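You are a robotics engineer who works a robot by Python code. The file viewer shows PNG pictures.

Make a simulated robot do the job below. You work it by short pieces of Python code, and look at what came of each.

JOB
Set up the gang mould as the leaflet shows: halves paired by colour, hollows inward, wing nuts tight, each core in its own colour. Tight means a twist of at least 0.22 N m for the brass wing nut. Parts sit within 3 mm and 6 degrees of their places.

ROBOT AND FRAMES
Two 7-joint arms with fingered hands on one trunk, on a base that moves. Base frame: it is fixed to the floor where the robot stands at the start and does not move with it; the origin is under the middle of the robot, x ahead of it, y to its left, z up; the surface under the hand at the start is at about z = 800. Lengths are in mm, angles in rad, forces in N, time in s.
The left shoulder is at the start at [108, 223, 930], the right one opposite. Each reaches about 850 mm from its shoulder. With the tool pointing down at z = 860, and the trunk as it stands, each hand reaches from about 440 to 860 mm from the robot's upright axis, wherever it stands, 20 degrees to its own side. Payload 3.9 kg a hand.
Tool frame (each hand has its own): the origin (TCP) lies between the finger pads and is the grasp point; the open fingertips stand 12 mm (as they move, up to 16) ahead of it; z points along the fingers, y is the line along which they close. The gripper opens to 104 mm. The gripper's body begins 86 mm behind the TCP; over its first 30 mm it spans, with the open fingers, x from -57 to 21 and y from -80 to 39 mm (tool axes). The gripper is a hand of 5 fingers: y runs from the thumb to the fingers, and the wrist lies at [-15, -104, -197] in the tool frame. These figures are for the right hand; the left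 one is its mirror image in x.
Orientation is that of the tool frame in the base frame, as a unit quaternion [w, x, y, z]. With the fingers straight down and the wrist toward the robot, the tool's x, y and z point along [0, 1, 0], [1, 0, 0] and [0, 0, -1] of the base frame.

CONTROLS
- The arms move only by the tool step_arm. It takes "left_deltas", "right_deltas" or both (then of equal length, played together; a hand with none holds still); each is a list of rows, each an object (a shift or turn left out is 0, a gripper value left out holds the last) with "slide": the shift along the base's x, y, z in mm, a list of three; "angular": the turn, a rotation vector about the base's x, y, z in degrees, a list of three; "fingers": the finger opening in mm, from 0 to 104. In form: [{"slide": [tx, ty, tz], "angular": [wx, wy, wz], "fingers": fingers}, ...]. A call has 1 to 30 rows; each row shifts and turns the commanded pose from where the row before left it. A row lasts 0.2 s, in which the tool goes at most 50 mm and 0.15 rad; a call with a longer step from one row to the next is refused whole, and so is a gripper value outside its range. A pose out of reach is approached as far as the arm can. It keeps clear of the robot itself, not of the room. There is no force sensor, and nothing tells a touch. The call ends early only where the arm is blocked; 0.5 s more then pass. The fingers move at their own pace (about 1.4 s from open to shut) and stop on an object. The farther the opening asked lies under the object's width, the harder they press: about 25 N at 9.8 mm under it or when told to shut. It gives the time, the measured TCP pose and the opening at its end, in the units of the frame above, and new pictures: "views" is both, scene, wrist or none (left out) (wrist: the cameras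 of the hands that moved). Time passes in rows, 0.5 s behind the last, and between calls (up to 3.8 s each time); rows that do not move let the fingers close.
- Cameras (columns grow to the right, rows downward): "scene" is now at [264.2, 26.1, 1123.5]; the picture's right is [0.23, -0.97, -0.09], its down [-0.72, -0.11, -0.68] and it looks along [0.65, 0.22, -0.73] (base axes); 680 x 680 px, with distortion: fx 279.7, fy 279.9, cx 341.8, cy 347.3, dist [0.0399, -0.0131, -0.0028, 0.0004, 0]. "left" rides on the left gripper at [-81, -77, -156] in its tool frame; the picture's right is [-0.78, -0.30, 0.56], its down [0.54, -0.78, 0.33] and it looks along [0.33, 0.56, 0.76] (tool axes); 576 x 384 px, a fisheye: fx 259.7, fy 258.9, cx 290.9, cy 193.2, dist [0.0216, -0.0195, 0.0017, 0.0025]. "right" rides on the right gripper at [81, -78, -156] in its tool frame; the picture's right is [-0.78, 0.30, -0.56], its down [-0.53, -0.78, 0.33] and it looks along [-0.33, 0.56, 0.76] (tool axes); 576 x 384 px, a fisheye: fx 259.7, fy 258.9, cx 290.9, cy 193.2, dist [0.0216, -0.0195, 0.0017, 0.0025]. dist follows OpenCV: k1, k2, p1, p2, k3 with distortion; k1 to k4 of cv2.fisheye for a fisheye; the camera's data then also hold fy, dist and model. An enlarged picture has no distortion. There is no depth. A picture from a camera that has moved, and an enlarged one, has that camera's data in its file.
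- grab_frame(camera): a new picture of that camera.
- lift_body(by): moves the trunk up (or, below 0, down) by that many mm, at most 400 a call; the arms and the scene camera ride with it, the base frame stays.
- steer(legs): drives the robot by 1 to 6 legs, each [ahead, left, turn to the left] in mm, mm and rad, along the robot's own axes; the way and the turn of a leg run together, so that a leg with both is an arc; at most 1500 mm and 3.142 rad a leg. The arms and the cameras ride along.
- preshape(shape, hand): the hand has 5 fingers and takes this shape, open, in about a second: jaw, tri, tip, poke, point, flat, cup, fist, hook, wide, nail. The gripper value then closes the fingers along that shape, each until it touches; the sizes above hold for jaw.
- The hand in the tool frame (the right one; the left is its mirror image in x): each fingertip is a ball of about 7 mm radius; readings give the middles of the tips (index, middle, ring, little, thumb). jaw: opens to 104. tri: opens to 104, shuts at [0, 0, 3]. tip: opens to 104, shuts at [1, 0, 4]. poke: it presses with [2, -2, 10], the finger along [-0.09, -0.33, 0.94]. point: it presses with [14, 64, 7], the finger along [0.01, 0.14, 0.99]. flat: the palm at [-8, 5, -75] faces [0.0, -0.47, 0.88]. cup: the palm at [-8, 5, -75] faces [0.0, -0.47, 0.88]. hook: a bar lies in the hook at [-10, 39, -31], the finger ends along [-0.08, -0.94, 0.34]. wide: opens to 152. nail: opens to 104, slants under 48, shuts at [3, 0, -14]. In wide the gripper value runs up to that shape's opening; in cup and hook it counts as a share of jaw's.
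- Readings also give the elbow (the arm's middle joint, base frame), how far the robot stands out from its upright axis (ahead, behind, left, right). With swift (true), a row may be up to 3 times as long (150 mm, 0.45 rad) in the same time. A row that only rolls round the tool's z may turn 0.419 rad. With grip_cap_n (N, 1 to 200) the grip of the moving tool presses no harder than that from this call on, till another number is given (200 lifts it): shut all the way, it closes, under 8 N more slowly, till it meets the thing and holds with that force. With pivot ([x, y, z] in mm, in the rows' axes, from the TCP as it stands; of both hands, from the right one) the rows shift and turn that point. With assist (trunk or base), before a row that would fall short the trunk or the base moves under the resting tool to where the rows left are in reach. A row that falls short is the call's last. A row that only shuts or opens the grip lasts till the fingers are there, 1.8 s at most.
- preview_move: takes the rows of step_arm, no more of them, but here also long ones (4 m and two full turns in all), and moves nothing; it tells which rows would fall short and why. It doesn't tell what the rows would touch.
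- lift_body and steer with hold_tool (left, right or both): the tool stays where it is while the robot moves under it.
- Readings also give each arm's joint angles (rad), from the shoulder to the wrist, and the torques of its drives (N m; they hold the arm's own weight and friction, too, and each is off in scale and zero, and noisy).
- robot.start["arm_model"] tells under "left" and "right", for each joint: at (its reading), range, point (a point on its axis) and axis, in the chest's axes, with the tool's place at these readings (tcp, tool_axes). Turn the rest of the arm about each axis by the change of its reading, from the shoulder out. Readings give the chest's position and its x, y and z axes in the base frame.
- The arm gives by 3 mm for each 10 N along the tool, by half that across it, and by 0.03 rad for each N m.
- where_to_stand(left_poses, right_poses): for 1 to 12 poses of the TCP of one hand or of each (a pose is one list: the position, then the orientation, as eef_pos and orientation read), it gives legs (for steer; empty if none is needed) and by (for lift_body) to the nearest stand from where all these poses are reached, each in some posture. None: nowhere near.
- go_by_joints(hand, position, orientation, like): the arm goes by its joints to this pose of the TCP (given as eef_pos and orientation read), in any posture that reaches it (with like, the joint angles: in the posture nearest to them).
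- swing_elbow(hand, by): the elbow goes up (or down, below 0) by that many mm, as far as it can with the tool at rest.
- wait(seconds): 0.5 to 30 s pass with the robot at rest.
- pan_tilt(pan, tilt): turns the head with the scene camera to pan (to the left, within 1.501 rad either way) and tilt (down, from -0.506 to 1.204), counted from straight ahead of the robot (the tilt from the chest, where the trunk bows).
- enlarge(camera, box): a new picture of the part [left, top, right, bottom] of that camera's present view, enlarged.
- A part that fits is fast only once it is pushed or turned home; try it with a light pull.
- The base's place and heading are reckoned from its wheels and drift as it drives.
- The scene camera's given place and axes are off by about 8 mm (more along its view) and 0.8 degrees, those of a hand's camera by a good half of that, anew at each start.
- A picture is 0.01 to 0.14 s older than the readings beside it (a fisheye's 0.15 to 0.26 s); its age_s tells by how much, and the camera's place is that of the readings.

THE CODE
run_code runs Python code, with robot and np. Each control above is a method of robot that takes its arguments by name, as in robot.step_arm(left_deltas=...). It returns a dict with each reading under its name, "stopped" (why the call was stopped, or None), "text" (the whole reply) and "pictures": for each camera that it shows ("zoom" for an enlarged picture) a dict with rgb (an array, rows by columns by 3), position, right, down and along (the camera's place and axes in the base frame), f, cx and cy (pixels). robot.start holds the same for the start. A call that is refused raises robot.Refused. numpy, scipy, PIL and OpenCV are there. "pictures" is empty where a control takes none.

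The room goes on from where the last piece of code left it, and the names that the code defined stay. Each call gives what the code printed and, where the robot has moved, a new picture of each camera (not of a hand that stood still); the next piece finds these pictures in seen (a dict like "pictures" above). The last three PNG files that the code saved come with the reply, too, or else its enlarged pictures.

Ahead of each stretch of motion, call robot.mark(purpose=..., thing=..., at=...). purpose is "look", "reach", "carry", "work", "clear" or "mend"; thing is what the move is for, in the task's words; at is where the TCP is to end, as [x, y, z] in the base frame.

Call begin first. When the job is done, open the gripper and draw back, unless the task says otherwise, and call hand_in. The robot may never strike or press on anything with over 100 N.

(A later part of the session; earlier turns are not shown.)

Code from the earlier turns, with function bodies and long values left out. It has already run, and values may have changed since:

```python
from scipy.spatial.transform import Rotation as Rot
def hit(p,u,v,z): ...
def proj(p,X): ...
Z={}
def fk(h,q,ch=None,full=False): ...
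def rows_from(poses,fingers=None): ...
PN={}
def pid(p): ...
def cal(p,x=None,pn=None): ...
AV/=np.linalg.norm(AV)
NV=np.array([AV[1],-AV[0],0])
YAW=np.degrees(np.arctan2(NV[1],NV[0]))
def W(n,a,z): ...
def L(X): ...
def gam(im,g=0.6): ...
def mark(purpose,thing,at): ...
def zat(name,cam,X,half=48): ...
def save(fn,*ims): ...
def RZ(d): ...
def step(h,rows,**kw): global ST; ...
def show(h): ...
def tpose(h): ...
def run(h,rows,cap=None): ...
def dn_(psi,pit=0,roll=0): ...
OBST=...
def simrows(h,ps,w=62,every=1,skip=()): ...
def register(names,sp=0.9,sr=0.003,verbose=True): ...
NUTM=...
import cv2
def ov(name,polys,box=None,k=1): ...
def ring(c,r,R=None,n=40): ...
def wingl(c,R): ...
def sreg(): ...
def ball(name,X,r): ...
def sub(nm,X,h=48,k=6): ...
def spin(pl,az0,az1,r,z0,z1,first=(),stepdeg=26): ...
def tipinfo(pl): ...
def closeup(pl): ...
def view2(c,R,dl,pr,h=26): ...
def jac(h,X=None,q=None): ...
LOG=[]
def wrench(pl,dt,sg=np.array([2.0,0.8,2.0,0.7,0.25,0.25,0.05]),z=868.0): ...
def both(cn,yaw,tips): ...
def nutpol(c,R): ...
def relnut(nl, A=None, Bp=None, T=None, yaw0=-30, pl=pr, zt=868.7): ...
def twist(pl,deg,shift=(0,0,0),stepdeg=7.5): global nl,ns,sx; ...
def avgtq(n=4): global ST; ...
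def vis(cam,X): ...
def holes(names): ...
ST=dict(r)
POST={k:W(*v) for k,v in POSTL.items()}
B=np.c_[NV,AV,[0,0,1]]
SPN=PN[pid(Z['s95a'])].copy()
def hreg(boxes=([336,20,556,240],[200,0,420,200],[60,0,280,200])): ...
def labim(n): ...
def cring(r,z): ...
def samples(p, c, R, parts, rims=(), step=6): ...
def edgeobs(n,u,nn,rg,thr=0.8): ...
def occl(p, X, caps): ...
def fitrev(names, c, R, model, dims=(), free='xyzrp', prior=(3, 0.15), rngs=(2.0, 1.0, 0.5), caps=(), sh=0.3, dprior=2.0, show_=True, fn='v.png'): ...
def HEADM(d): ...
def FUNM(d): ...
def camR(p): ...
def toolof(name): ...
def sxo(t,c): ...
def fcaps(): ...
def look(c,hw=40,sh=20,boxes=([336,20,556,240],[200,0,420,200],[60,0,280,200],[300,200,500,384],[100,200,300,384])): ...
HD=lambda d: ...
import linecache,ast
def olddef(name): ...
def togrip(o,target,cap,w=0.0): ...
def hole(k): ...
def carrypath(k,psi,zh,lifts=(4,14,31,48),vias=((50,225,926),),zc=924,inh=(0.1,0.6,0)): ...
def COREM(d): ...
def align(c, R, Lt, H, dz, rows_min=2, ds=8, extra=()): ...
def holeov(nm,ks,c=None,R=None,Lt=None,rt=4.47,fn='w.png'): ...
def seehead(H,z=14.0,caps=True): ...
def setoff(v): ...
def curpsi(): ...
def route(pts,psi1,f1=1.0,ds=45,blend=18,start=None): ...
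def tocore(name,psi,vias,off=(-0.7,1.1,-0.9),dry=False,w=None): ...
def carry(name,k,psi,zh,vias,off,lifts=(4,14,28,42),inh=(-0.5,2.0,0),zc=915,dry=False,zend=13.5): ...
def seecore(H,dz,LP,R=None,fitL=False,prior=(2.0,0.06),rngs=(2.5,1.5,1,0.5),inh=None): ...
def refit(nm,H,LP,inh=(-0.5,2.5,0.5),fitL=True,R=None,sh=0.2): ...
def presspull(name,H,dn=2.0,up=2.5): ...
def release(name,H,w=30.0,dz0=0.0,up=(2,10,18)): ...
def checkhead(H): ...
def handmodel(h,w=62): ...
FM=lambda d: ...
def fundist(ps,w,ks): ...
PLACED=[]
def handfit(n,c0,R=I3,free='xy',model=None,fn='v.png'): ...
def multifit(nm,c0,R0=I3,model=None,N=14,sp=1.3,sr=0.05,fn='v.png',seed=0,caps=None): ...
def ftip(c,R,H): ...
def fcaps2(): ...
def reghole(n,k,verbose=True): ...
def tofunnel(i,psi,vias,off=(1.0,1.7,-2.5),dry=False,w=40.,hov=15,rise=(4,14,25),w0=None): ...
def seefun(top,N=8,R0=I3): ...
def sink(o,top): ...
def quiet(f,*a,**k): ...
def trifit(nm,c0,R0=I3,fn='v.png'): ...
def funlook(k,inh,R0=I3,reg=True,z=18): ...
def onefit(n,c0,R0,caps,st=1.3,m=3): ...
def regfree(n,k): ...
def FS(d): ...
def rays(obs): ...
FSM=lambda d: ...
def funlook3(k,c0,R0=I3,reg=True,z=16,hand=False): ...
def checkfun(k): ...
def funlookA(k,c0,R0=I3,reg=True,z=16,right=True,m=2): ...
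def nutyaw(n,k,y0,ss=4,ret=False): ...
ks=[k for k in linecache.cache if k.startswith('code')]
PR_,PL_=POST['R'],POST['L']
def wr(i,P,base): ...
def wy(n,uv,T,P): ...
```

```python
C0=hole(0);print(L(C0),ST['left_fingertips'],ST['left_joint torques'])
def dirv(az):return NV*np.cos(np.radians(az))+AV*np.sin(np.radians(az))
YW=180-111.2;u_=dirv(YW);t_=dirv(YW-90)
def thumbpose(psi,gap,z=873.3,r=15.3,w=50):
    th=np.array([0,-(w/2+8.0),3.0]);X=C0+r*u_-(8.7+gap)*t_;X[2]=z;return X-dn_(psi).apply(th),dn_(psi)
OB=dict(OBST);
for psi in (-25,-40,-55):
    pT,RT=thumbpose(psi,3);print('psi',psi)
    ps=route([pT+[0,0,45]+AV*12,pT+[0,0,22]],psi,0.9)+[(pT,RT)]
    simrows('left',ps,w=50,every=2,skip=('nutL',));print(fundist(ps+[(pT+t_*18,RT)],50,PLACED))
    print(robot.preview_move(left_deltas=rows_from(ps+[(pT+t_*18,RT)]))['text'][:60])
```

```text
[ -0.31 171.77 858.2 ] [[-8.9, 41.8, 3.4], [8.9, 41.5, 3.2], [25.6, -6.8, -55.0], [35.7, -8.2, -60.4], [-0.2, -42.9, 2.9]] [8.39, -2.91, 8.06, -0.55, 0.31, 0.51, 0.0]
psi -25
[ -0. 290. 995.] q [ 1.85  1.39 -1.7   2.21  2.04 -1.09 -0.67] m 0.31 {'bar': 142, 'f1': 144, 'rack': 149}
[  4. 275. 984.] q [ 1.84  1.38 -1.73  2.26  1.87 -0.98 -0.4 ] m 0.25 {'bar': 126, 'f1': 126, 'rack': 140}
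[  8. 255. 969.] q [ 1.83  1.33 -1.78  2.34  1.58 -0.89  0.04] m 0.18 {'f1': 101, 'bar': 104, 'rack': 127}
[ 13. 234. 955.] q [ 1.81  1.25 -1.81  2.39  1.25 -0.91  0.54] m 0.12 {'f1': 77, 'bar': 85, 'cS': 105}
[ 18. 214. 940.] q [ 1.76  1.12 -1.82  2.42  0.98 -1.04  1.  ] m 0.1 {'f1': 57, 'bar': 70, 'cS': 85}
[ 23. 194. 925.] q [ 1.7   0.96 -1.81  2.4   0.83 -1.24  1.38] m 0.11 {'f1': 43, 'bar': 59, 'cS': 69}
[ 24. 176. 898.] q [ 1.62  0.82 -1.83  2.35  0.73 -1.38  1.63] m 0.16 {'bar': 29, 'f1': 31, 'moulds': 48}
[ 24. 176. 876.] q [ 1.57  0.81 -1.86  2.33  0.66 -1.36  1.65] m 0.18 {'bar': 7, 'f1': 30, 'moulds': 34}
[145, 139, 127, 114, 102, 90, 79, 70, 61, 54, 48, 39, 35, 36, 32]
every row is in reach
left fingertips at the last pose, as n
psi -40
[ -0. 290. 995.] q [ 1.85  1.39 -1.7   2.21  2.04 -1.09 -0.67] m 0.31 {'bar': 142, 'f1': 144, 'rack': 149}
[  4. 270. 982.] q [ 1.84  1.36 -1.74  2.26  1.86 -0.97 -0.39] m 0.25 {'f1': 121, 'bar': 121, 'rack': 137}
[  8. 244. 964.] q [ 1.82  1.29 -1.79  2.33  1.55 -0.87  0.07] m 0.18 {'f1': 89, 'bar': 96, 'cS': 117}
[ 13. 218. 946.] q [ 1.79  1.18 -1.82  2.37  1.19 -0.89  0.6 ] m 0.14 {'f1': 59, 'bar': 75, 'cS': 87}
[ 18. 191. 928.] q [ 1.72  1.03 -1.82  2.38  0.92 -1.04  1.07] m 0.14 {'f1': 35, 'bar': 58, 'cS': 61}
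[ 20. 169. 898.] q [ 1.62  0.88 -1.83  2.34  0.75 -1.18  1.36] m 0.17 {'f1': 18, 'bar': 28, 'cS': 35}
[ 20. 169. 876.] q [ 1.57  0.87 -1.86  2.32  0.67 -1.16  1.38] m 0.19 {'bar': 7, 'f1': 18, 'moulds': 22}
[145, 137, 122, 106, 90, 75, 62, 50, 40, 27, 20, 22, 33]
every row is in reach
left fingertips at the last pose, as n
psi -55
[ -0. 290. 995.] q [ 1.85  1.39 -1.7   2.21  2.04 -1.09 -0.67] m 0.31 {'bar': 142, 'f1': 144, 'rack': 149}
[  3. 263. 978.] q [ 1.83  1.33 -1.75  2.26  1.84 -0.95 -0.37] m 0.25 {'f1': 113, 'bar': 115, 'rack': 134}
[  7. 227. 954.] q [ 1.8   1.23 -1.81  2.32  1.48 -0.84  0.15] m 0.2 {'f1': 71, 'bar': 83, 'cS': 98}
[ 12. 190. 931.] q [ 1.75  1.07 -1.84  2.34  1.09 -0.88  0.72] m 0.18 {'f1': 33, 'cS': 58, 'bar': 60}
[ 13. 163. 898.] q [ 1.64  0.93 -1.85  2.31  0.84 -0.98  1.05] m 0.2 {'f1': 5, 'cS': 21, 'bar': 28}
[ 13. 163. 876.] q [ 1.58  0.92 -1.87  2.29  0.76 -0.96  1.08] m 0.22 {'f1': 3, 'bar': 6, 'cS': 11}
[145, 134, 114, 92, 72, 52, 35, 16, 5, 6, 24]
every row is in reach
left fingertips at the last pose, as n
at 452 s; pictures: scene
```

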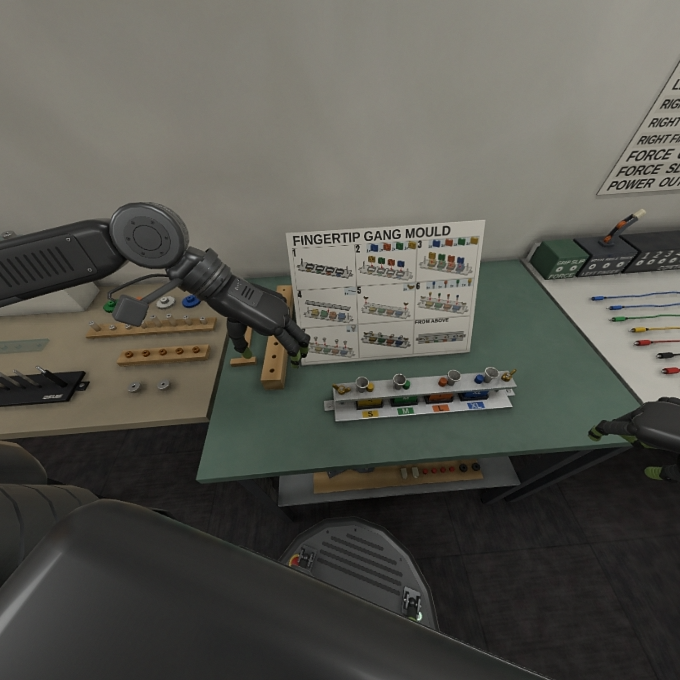

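```python
setoff((0.5,-0.5,-2.0));PS=-25
pT,RT=thumbpose(PS,3.5)
ps=route([pT+[0,0,45]+AV*12,pT+[0,0,17]],PS,0.9);rows=rows_from(ps);rows[1]['fingers']=50.0
mark('mend','wing nut',pT+t_*14);run('left',rows+[{'slide':[0,0,0]}],cap=40)
def nlook():
    nm=look(C0+u_*6+[0,0,14],40,20);p,Rt=tpose('left');th=p+Rt.apply(ST['left_fingertips'][4]);d=th-C0
    print('  thumb r',round(d@u_,1),'t',round(d@t_,1),'z',round(th[2],1),'tool',ST['left_fingertips'][4],'tq',ST['left_joint torques']);return nm,th
def nshow(nm,th,yaw):
    save('v.png',*[ov(n,wingl(C0+[0,0,10.3],RZ(YAW+yaw))+[(ring(C0+[0,0,10.3],8),(0,255,255)),(ball(n,th,7),(255,0,0))]) for n in nm])
nm,th=nlook();nshow(nm,th,-111.2)
```

```text
left t 455.8 L [ 23.36 178.94 893.8 ] read-cmd [ 0.4  1.9 -1.5] [-0.31  0.09 -0.12] w 50.4 [-9.4, 32.3, 4.3] [-0.1, -33.0, 2.8] q [ 1.64  0.83 -1.86  2.37  0.72 -1.36  1.65] chest [94.0, 202.8, 1157.9] 
  reghand pts 53 holes 0 [ 4.31 -0.07  0.59  0.6  -1.21 -1.08] med 0.09
  reg scene pts 42 edges 107 corr [-0.08 -0.39  0.42 -0.12 -0.02 -0.08] med 0.09
  tcp [ 23.38 176.91 894.88] OFF [ 0.1 -0.1 -0.4]
  thumb r 15.6 t -12.7 z 891.9 tool [-0.1, -33.0, 2.8] tq [11.6, 0.89, 7.71, 1.87, -0.79, 0.07, -0.07]
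at 456 s; pictures: scene, left, v.png
```

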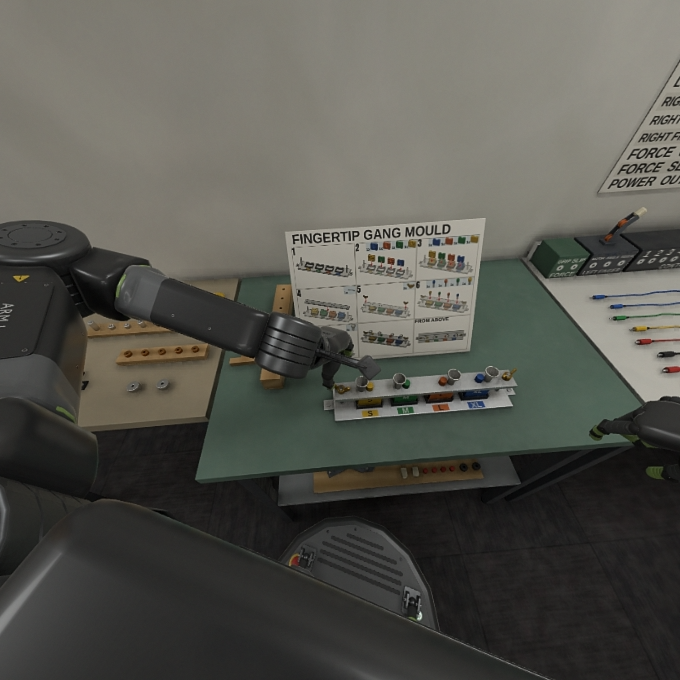

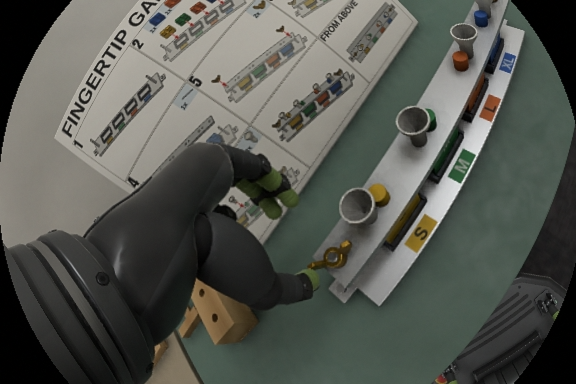

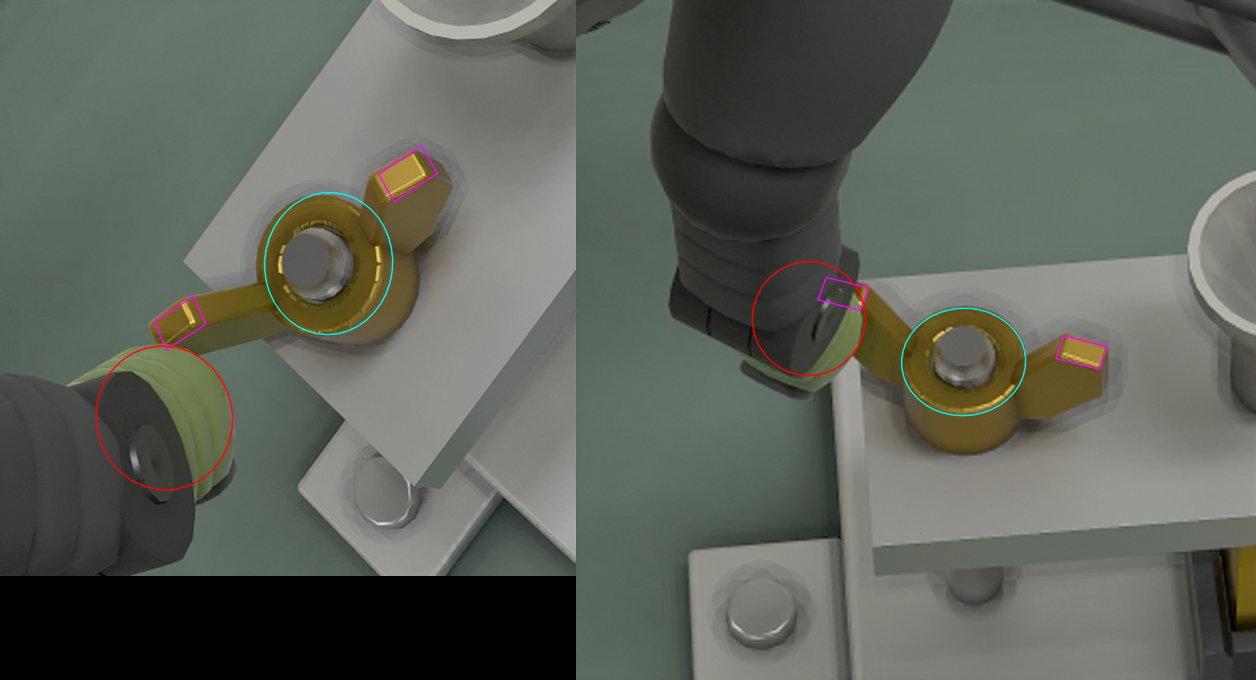

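```python
def mv(dr,dt,dz,n=1):
    d=u_*dr+t_*dt+np.array([0,0,dz]);return [{'slide':[float(x) for x in d/n]}]*n
step('left',mv(-0.6,0,-8)+mv(0,0,-8)+mv(0,0.8,-3.2)+mv(0,1.7,0)+[{'slide':[0,0,0]}]);show('left')
TB=np.array(ST['left_joint torques']);nm,th=nlook();nshow(nm,th,-111.2)
```

```text
left t 456.9 L [ 26.13 177.34 875.4 ] read-cmd [ 1.03  1.67 -0.7 ] [-0.31  0.09 -0.12] w 50.4 [-9.4, 32.3, 4.3] [-0.1, -33.0, 2.8] q [ 1.59  0.82 -1.88  2.34  0.65 -1.34  1.65] chest [94.0, 202.8, 1157.9] 
  reghand pts 49 holes 0 [ 1.73 -0.63  0.02  2.65  2.28 -1.31] med 0.07
  reg scene pts 43 edges 107 corr [-0.16 -0.42  0.33 -0.13 -0.   -0.11] med 0.11
  tcp [ 22.88 177.39 874.29] OFF [-2.5  1.9 -1.8]
  thumb r 15.8 t -13.3 z 871.4 tool [-0.1, -33.0, 2.8] tq [12.63, 1.39, 8.18, 1.83, -0.65, 0.02, -0.03]
at 457 s; pictures: scene, left, v.png
```

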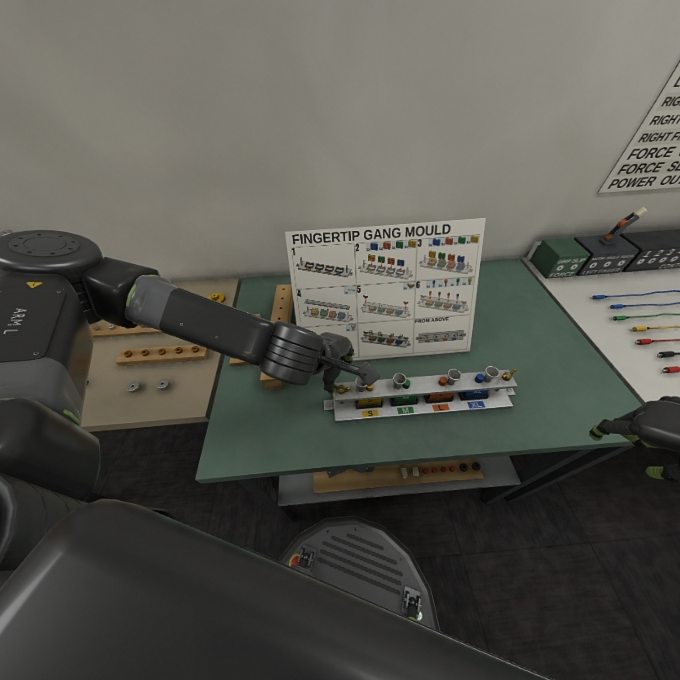

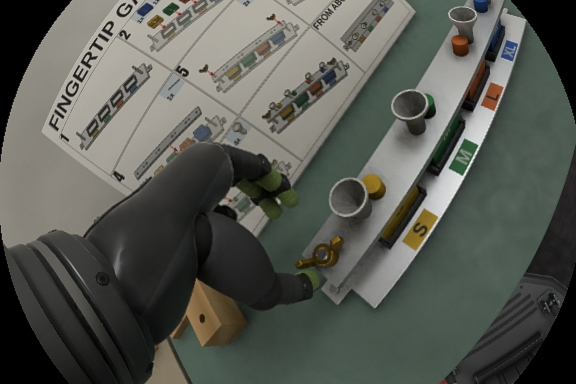

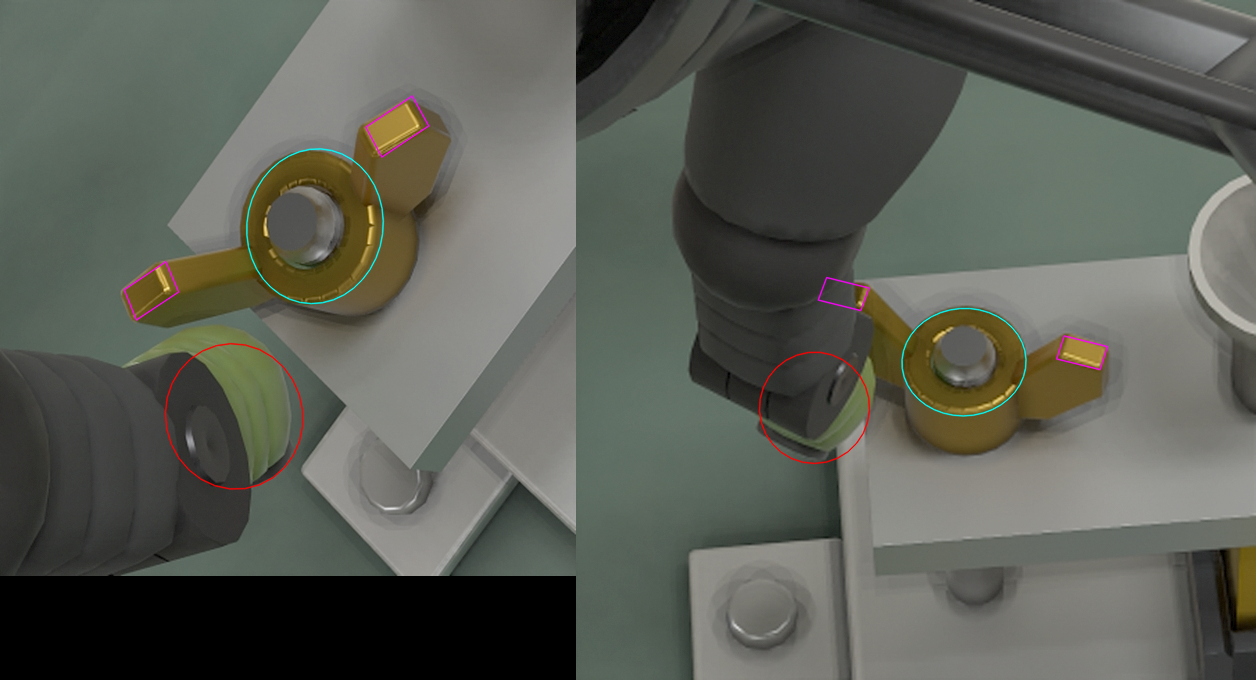

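```python
def nutyaw2(n,y0,k=0):
    cam=cal(n);c=hole(k)+[0,0,10.3];u=proj(cam,c)[0];sc=np.linalg.norm(proj(cam,c+AV)[0]-u)
    I=Z[n]['rgb'].astype(float)+4;b=(I[...,0]-I[...,2])/(I[...,0]+I[...,2]);M=np.clip((b-0.02)/0.40,0,1)*(I[...,0]>I[...,1]*0.99);Hh,Ww=M.shape
    def poly(Ps,x):
        R=RZ(YAW+x[0]);o=np.zeros((Hh,Ww),np.uint8)
        for P in Ps:
            q=proj(cam,c+R.apply(P))+x[1:3]*sc;cv2.fillConvexPoly(o,cv2.convexHull(np.round(q*16).astype(np.int32)),255,cv2.LINE_AA,4)
        return o
    rend=lambda x:cv2.GaussianBlur(poly(NUTM,x).astype(float)/255,(0,0),0.35*sc)
    x=np.array([y0,0,0.]);Mb=cv2.GaussianBlur(M,(0,0),0.3*sc);yy,xx=np.mgrid[:Hh,:Ww];up=proj(cam,c+[0,0,2])[0]
    ker=lambda r:cv2.getStructuringElement(cv2.MORPH_ELLIPSE,(int(r*sc)*2+1,)*2)
    Wm=(np.hypot(xx-up[0],yy-up[1])>5.5*sc)*(cv2.dilate(poly([NUTM[0],NUTM[2]],x),ker(4))>0)*(cv2.dilate(poly([NUTM[1]],x),ker(3.5))==0)
    f=lambda x:((rend(x)-Mb)*Wm).ravel()
    for it in range(10):
        r=f(x);J=np.array([(f(x+e)-f(x-e))/2 for e in np.diag([1.5,0.3,0.3])]).T;x=x-np.linalg.lstsq(J,r,rcond=None)[0]*[1.5,0.3,0.3]
    return x.round(2),round((f(x)**2).sum()/sc**2,1)
print('before',[nutyaw2(n,-111) for n in nm])
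def force(th,base):
    q=np.array(ST['left_joint angles']);p,Rt,pts,axs=fk('left',q,full=True);X=th+t_*7+(p-tpose('left')[0]);sg=np.array([1.5,1.0,1.5,0.7,0.25,0.25,0.06])
    A=np.cross(axs,(X-pts)/1000)@np.c_[u_,t_,[0,0,1]];d=np.array(ST['left_joint torques'])-base;x=np.linalg.lstsq(A/sg[:,None],d/sg,rcond=None)[0]
    print('  F r,t,z',x.round(1),'sd',np.sqrt(np.diag(np.linalg.inv((A/sg[:,None]).T@(A/sg[:,None])))).round(1),'res',(d-A@x).round(2),'dtq',d.round(2));return x
PUSH=[]
def push(dt,dr=0,dz=0,y0=-112,n=3):
    global nm,th
    step('left',mv(dr,dt,dz,n)+[{'slide':[0,0,0]}]);show('left');nm,th=nlook();F=force(th,TB);ys=[nutyaw2(n_,y0) for n_ in nm];print('  yaw',ys);nshow(nm,th,ys[0][0][0]);PUSH.append((F,ys,th))
TB=0.5*(TB+np.array([11.6,0.89,7.71,1.87,-0.79,0.07,-0.07]))
push(8.5,-0.4,0.6)
```

```text
before [(array([-111.6 ,   -0.64,    0.14]), np.float64(7.7)), (array([-111.19,    0.07,   -0.07]), np.float64(6.3))]
left t 458.2 L [ 32.1  174.71 875.3 ] read-cmd [-0.65  2.75 -1.4 ] [-0.21  0.15 -0.12] w 53.6 [-9.4, 32.3, 4.3] [-0.4, -37.4, 2.8] q [ 1.59  0.82 -1.88  2.31  0.67 -1.33  1.64] chest [93.6, 203.0, 1158.4] 
  reghand pts 48 holes 0 [ 2.89 -2.29  0.56  1.03  0.11 -1.09] med 0.1
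  reg scene pts 43 edges 109 corr [ 0.02 -0.46  0.47 -0.15 -0.02 -0.17] med 0.11
  tcp [ 31.31 173.96 875.88] OFF [-1.8  1.9 -0.8]
  thumb r 15.7 t -8.6 z 873.0 tool [-0.4, -37.4, 2.8] tq [13.35, 1.38, 8.78, 0.44, -1.39, -0.03, 0.0]
  F r,t,z [-0.3  3.8 -0.3] sd [0.9 1.4 3.2] res [ 0.24  0.    0.07 -0.1   0.04 -0.    0.  ] dtq [ 1.23  0.24  0.83 -1.41 -0.67 -0.08  0.05]
  yaw [(array([-111.53,   -0.85,    0.28]), np.float64(7.8)), (array([-111.16,    0.04,    0.03]), np.float64(6.0))]
at 458 s; pictures: scene, left, v.png
```

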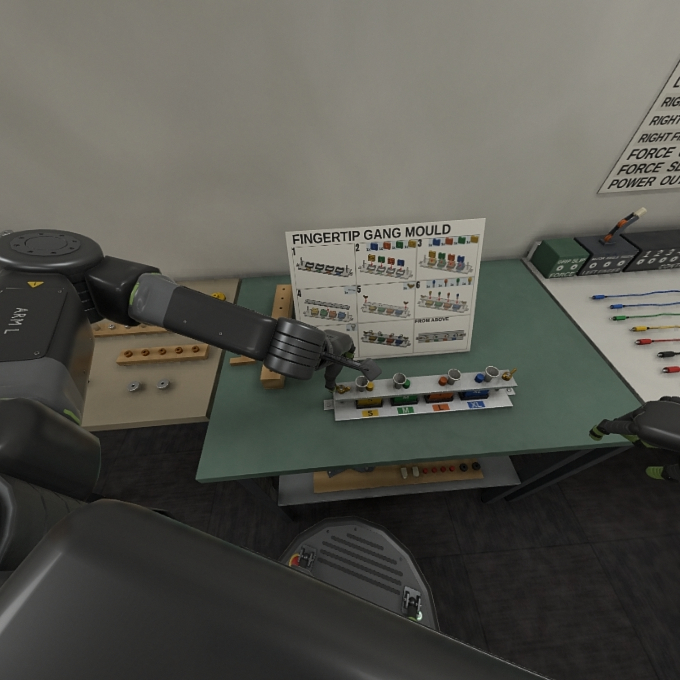

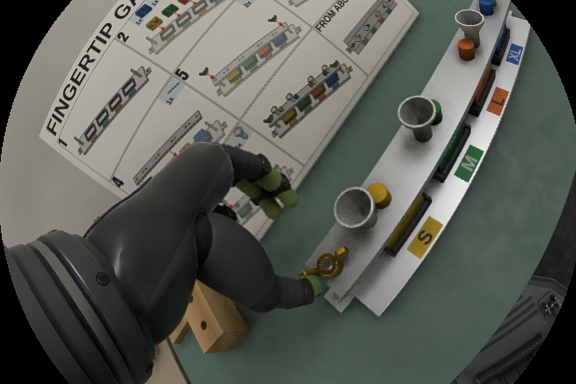

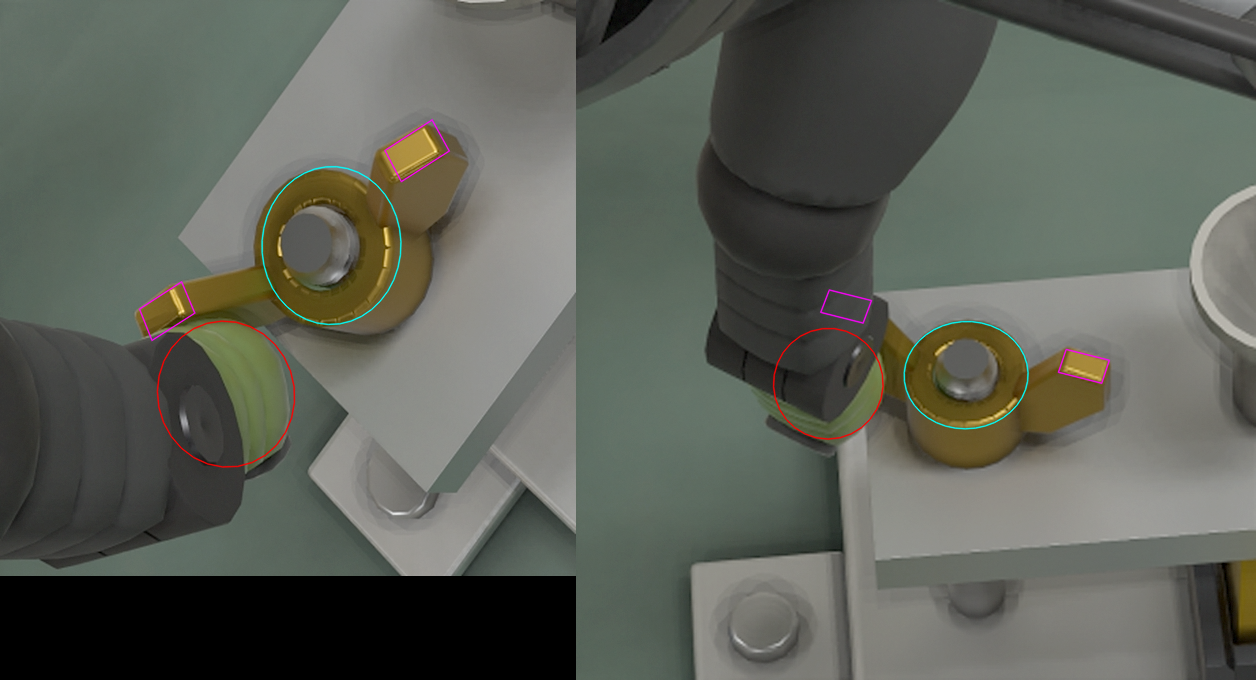

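```python
def squeeze(w,y0=-112,dt=0,cap=40):
    global nm,th
    rows=[{'fingers':float(w)}] if not dt else [dict(r,fingers=float(w)) for r in mv(0,dt,0,2)]
    step('left',rows+[{'slide':[0,0,0]}],grip_cap_n=cap);show('left');nm,th=nlook();F=force(th,TB);ys=[nutyaw2(n_,y0) for n_ in nm];print('  yaw',ys);nshow(nm,th,ys[0][0][0]);PUSH.append((F,ys,th))
squeeze(30)
```

```text
left t 459.9 L [ 29.86 174.77 875.4 ] read-cmd [-2.85  3.15 -1.3 ] [ 0.09  0.31 -0.02] w 30.6 [-8.6, 20.7, 4.4] [1.0, -33.7, 3.5] q [ 1.6   0.82 -1.88  2.31  0.68 -1.34  1.64] chest [92.5, 203.6, 1158.3] 
  reghand pts 49 holes 0 [ 2.55 -1.92  1.76  0.43  0.42 -0.28] med 0.07
  reg scene pts 43 edges 109 corr [-0.02 -0.46  0.49 -0.14 -0.02 -0.11] med 0.09
  tcp [ 29.76 174.7  875.57] OFF [-3.4  2.6 -1.1]
  thumb r 16.9 t -6.6 z 872.2 tool [1.0, -33.7, 3.5] tq [13.94, 2.22, 9.64, -1.66, -2.35, -0.15, 0.08]
  F r,t,z [-1.   9.8 -2.7] sd [0.9 1.4 3.2] res [-0.04  0.55  0.32 -0.07  0.06 -0.05  0.02] dtq [ 1.82  1.08  1.7  -3.51 -1.63 -0.2   0.13]
  yaw [(array([-111.75,   -0.37,    0.25]), np.float64(9.0)), (array([-111.54,    0.03,    0.05]), np.float64(6.1))]
at 460 s; pictures: scene, left, v.png
```

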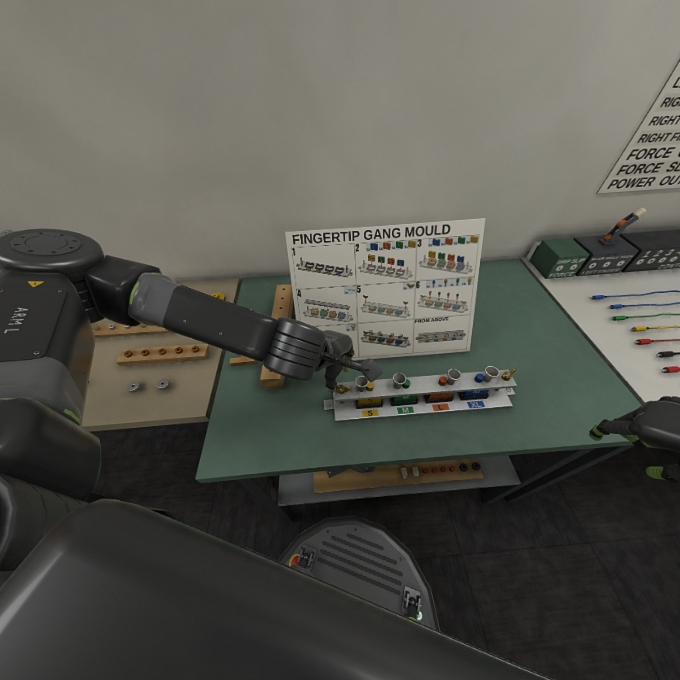

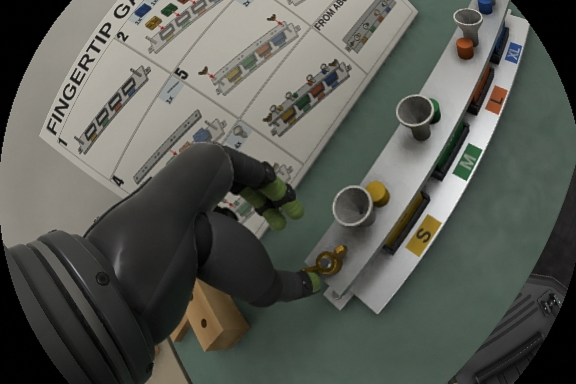

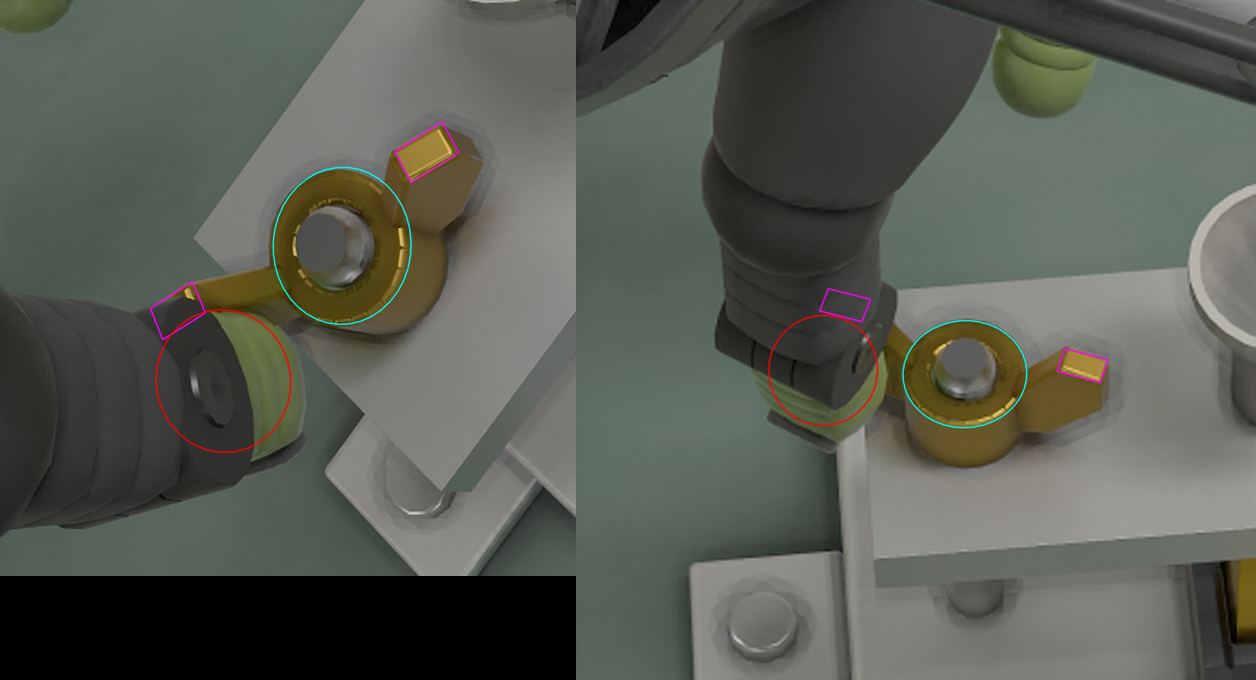

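```python
squeeze(10)
```

```text
left t 462.2 L [ 27.21 177.6  873.4 ] read-cmd [-5.05  6.35 -3.3 ] [ 0.19  0.62 -0.12] w 19.0 [-7.4, 4.4, 0.8] [-0.5, -30.8, 2.3] q [ 1.59  0.82 -1.88  2.32  0.68 -1.34  1.64] chest [90.3, 204.2, 1160.2] 
  reghand pts 47 holes 0 [ 3.81 -1.33  0.41  2.21  0.12 -0.74] med 0.08
  reg scene pts 44 edges 108 corr [-0.04 -0.43  0.44 -0.14 -0.01 -0.18] med 0.11
  tcp [ 25.93 175.96 872.99] OFF [-7.2  3.9 -3.7]
  thumb r 15.1 t -7.8 z 870.9 tool [-0.5, -30.8, 2.3] tq [16.01, 1.81, 12.08, -4.08, -3.48, -0.3, 0.12]
  F r,t,z [-1.2 15.8 -2.1] sd [0.9 1.4 3.2] res [ 0.11 -0.39  1.31 -0.38  0.12  0.   -0.01] dtq [ 3.9   0.67  4.14 -5.93 -2.76 -0.34  0.17]
  yaw [(array([-112.05,   -0.56,    0.25]), np.float64(8.0)), (array([-111.65,    0.06,    0.04]), np.float64(5.9))]
at 463 s; pictures: scene, left, v.png
```

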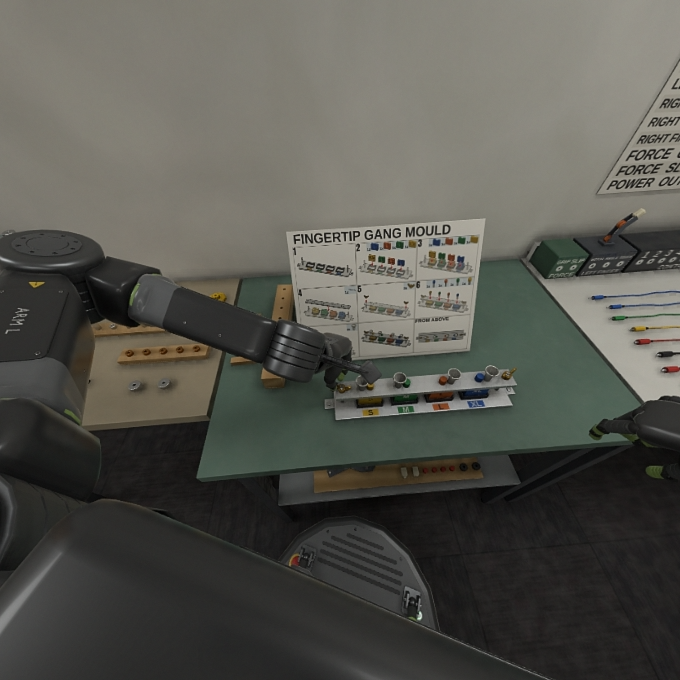

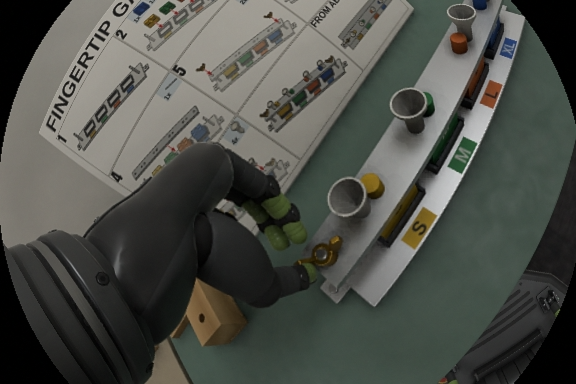

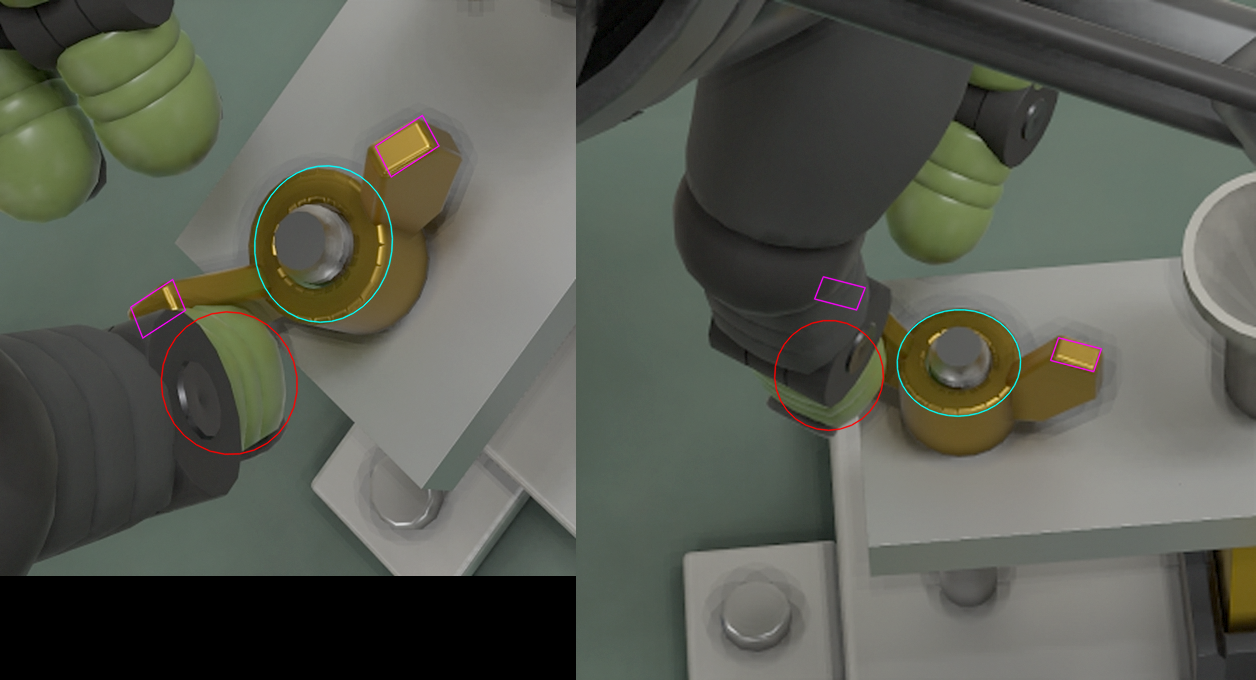

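```python
push(7.5,0,0.8,y0=-113)
```

```text
left t 463.9 L [ 30.2  177.86 874.2 ] read-cmd [-8.55  9.88 -3.3 ] [ 0.34  0.83 -0.12] w 17.7 [-6.4, -1.9, -1.6] [-0.4, -32.1, 3.2] q [ 1.59  0.81 -1.87  2.3   0.69 -1.32  1.62] chest [88.4, 205.9, 1158.6] 
  reghand pts 49 holes 0 [ 3.02 -2.38 -0.16  0.26  0.21  0.02] med 0.09
  reg scene pts 44 edges 108 corr [-0.1  -0.45  0.43 -0.14 -0.   -0.15] med 0.11
  tcp [ 30.56 177.68 874.32] OFF [-9.6  8.3 -3.2]
  thumb r 18.5 t -5.4 z 871.5 tool [-0.4, -32.1, 3.2] tq [18.38, 2.54, 15.0, -9.26, -5.17, -0.26, 0.18]
  F r,t,z [-2.2 27.7 -7.5] sd [0.9 1.4 3.2] res [ 0.96 -0.44  3.3  -1.25  0.34  0.25 -0.05] dtq [  6.26   1.4    7.06 -11.11  -4.45  -0.3    0.23]
  yaw [(array([-111.92,   -0.6 ,    0.32]), np.float64(8.7)), (array([-111.73,    0.07,    0.05]), np.float64(5.9))]
at 464 s; pictures: scene, left, v.png
```

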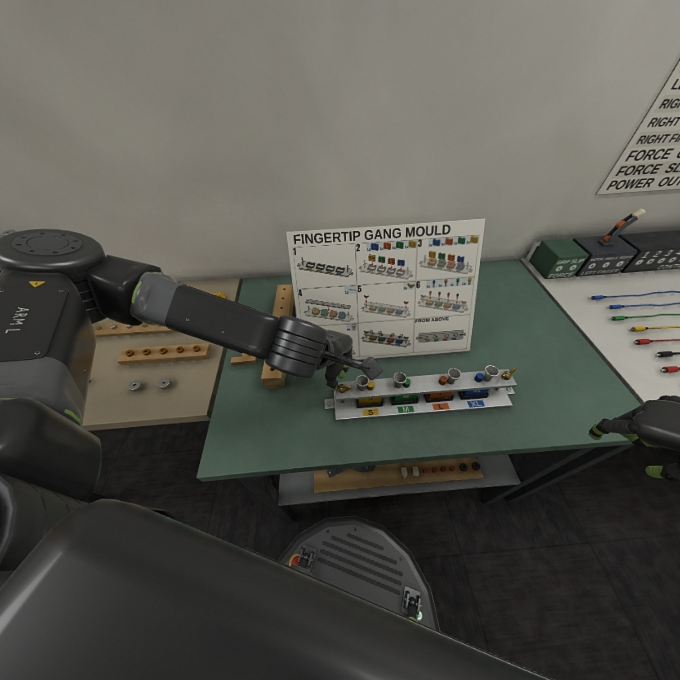

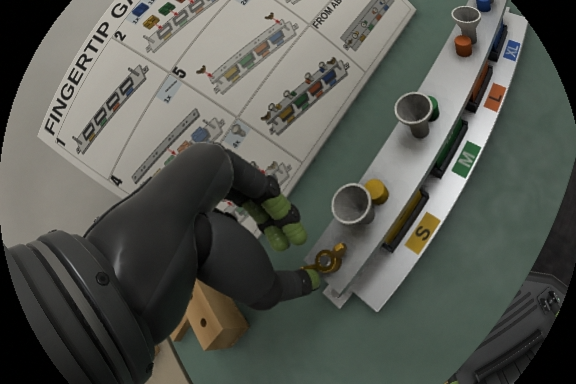

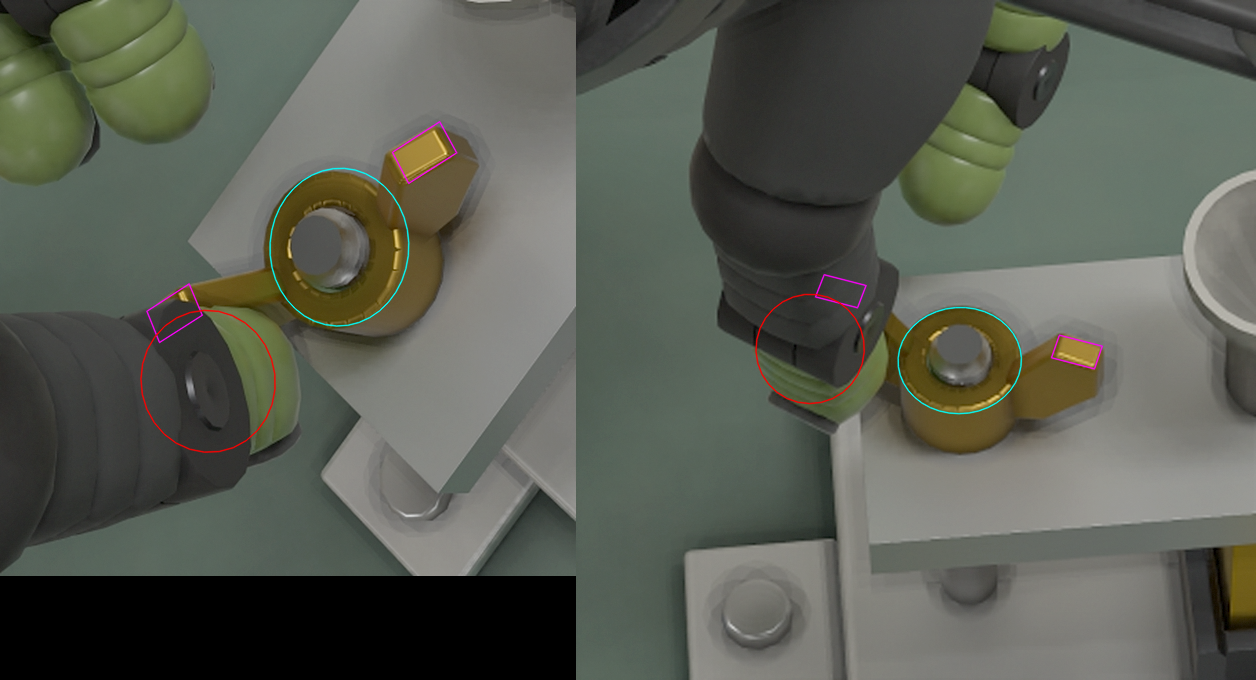

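```python
mark('clear','wing nut',C0+NV*24+AV*6+[0,0,45])
rows=[dict(mv(0,-5,0)[0],fingers=30.0),dict(mv(0,-6,0)[0],fingers=50.0)]+mv(0,-5,0)+mv(0,-1.5,3)+mv(0,0,11)+mv(0,0,14)
step('left',rows);show('left')
setoff((0.1,0.5,-0.6));p,Rt=tpose('left')
ps=route([W(30,195,945),W(50,250,1005)],-40,1.0,blend=25);simrows('left',ps,w=70)
print(robot.preview_move(left_deltas=rows_from(ps))['text'][:60])
```

```text
left t 465.7 L [ 23.9  178.72 904.  ] read-cmd [ 0.53  2.97 -1.5 ] [-0.16  0.05 -0.02] w 50.1 [-8.8, 31.8, 3.7] [-0.3, -33.1, 2.7] q [ 1.66  0.83 -1.84  2.37  0.75 -1.38  1.63] chest [94.1, 203.2, 1158.5] 
[ 24. 176. 905.] q [ 1.66  0.82 -1.84  2.36  0.76 -1.38  1.63] m 0.15 {'nutL': 16, 'bar': 36, 'f1': 39}
[ 27. 185. 925.] q [ 1.71  0.88 -1.82  2.38  0.83 -1.34  1.54] m 0.13 {'nutL': 38, 'f1': 51, 'bar': 58}
[ 35. 209. 961.] q [ 1.81  1.03 -1.78  2.4   0.98 -1.25  1.32] m 0.11 {'nutL': 82, 'f1': 85, 'leaf': 99}
[ 46. 238. 992.] q [ 1.91  1.17 -1.75  2.39  1.16 -1.18  1.05] m 0.12 {'guss': 106, 'leaf': 107, 'nutL': 116}
[  50.  250. 1005.] q [ 1.94  1.23 -1.74  2.37  1.23 -1.17  0.93] m 0.14 {'guss': 110, 'leaf': 111, 'nutL': 130}
every row is in reach
left fingertips at the last pose, as n
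at 466 s; pictures: scene, left
```

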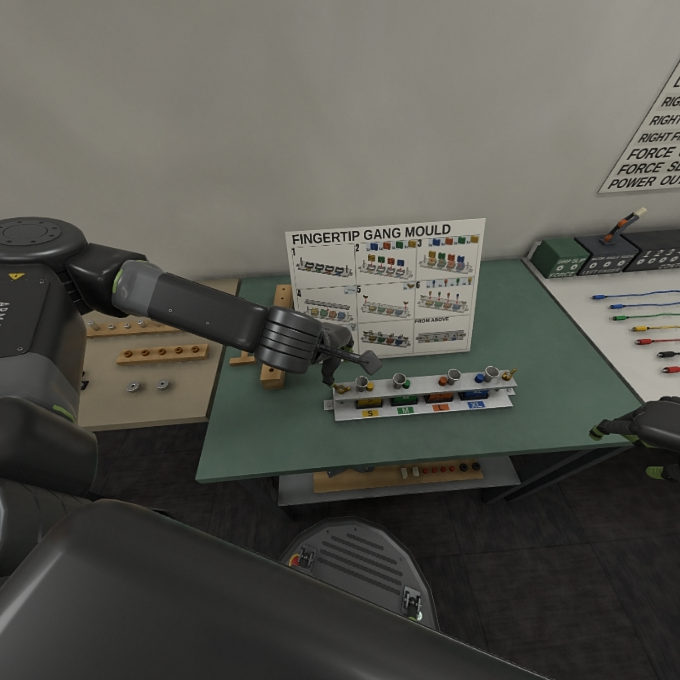

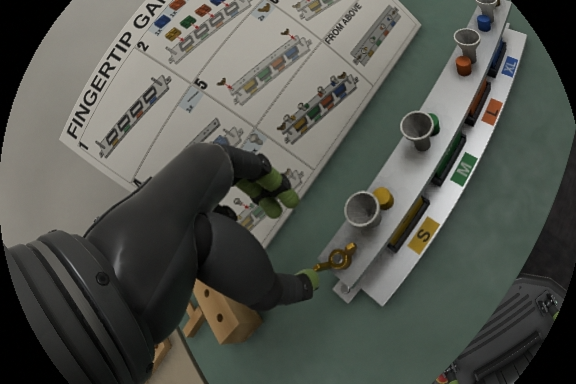

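```python
rows=rows_from(ps);rows[0]['fingers']=70.0
mark('clear','wing nut',ps[-1][0]);run('left',rows+[{'slide':[0,0,0]}],cap=200)
for k in (1,3,6,8):
    _,s=quiet(checkfun,k);print('funnel',k,s.split('rev L')[1].split('dims')[0],s.split('rim - hole')[1].strip())
for k in (2,4,5,7):
    _,s=quiet(checkhead,hole(k));print('core',k,s.split('head top - hole')[1].strip())
zat('nr','scene',W(0,-160,868),16);zat('nl','scene',W(0,160,868),18);zat('nr_x','scene',W(120,0,880),100);zat('nr_y','scene',W(0,0,830),75);PN[pid(Z['nr'])]=SPN;register(['nr_x','nr_y','nr','nl'])
print('nuts',nutyaw('nl',0,-112)[0],nutyaw('nr',9,-65)[0])
zat('finL','scene',W(0,95,860),48);zat('finR','scene',W(0,-95,860),48)
save('w.png',gam(Z['finL']['rgb'],0.7),gam(Z['finR']['rgb'],0.7))
```

```text
left t 467.1 L [  50.28  249.81 1003.  ] read-cmd [ 0.42  0.25 -2.6 ] [-0.36 -0.01 -0.  ] w 66.5 [-9.0, 41.5, 4.8] [-0.6, -42.3, 3.1] q [ 1.91  1.23 -1.71  2.39  1.22 -1.17  0.94] chest [94.1, 203.7, 1158.7] 
funnel 1  [ -0.24 130.38 888.67] tilt n,a [ 0.1 -0. ]  [ 0.06 -0.42 30.47]
funnel 3  [ -0.24  54.52 888.52] tilt n,a [ 0. -0.]  [ 0.04 -0.28 30.32]
funnel 6  [ -0.09 -56.29 887.46] tilt n,a [-0.2  0.3]  [ 0.16 -1.02 29.26]
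funnel 8  [  -0.01 -132.72  887.07] tilt n,a [-0.2  0.5]  [ 0.22 -1.46 28.86]
core 2 [ 0.12 -0.77 14.24]
core 4 [ 0.05 -0.34 13.9 ]
core 5 [ 0.11 -0.74 12.76]
core 7 [ 0.09 -0.56 13.26]
  reg scene pts 45 edges 109 corr [-0.1  -0.46  0.4  -0.16 -0.01 -0.13] med 0.1
nuts [-111.32    0.13   -0.13] [-64.34   0.03  -0.35]
at 467 s; pictures: scene, left, ck.png, w.png
```

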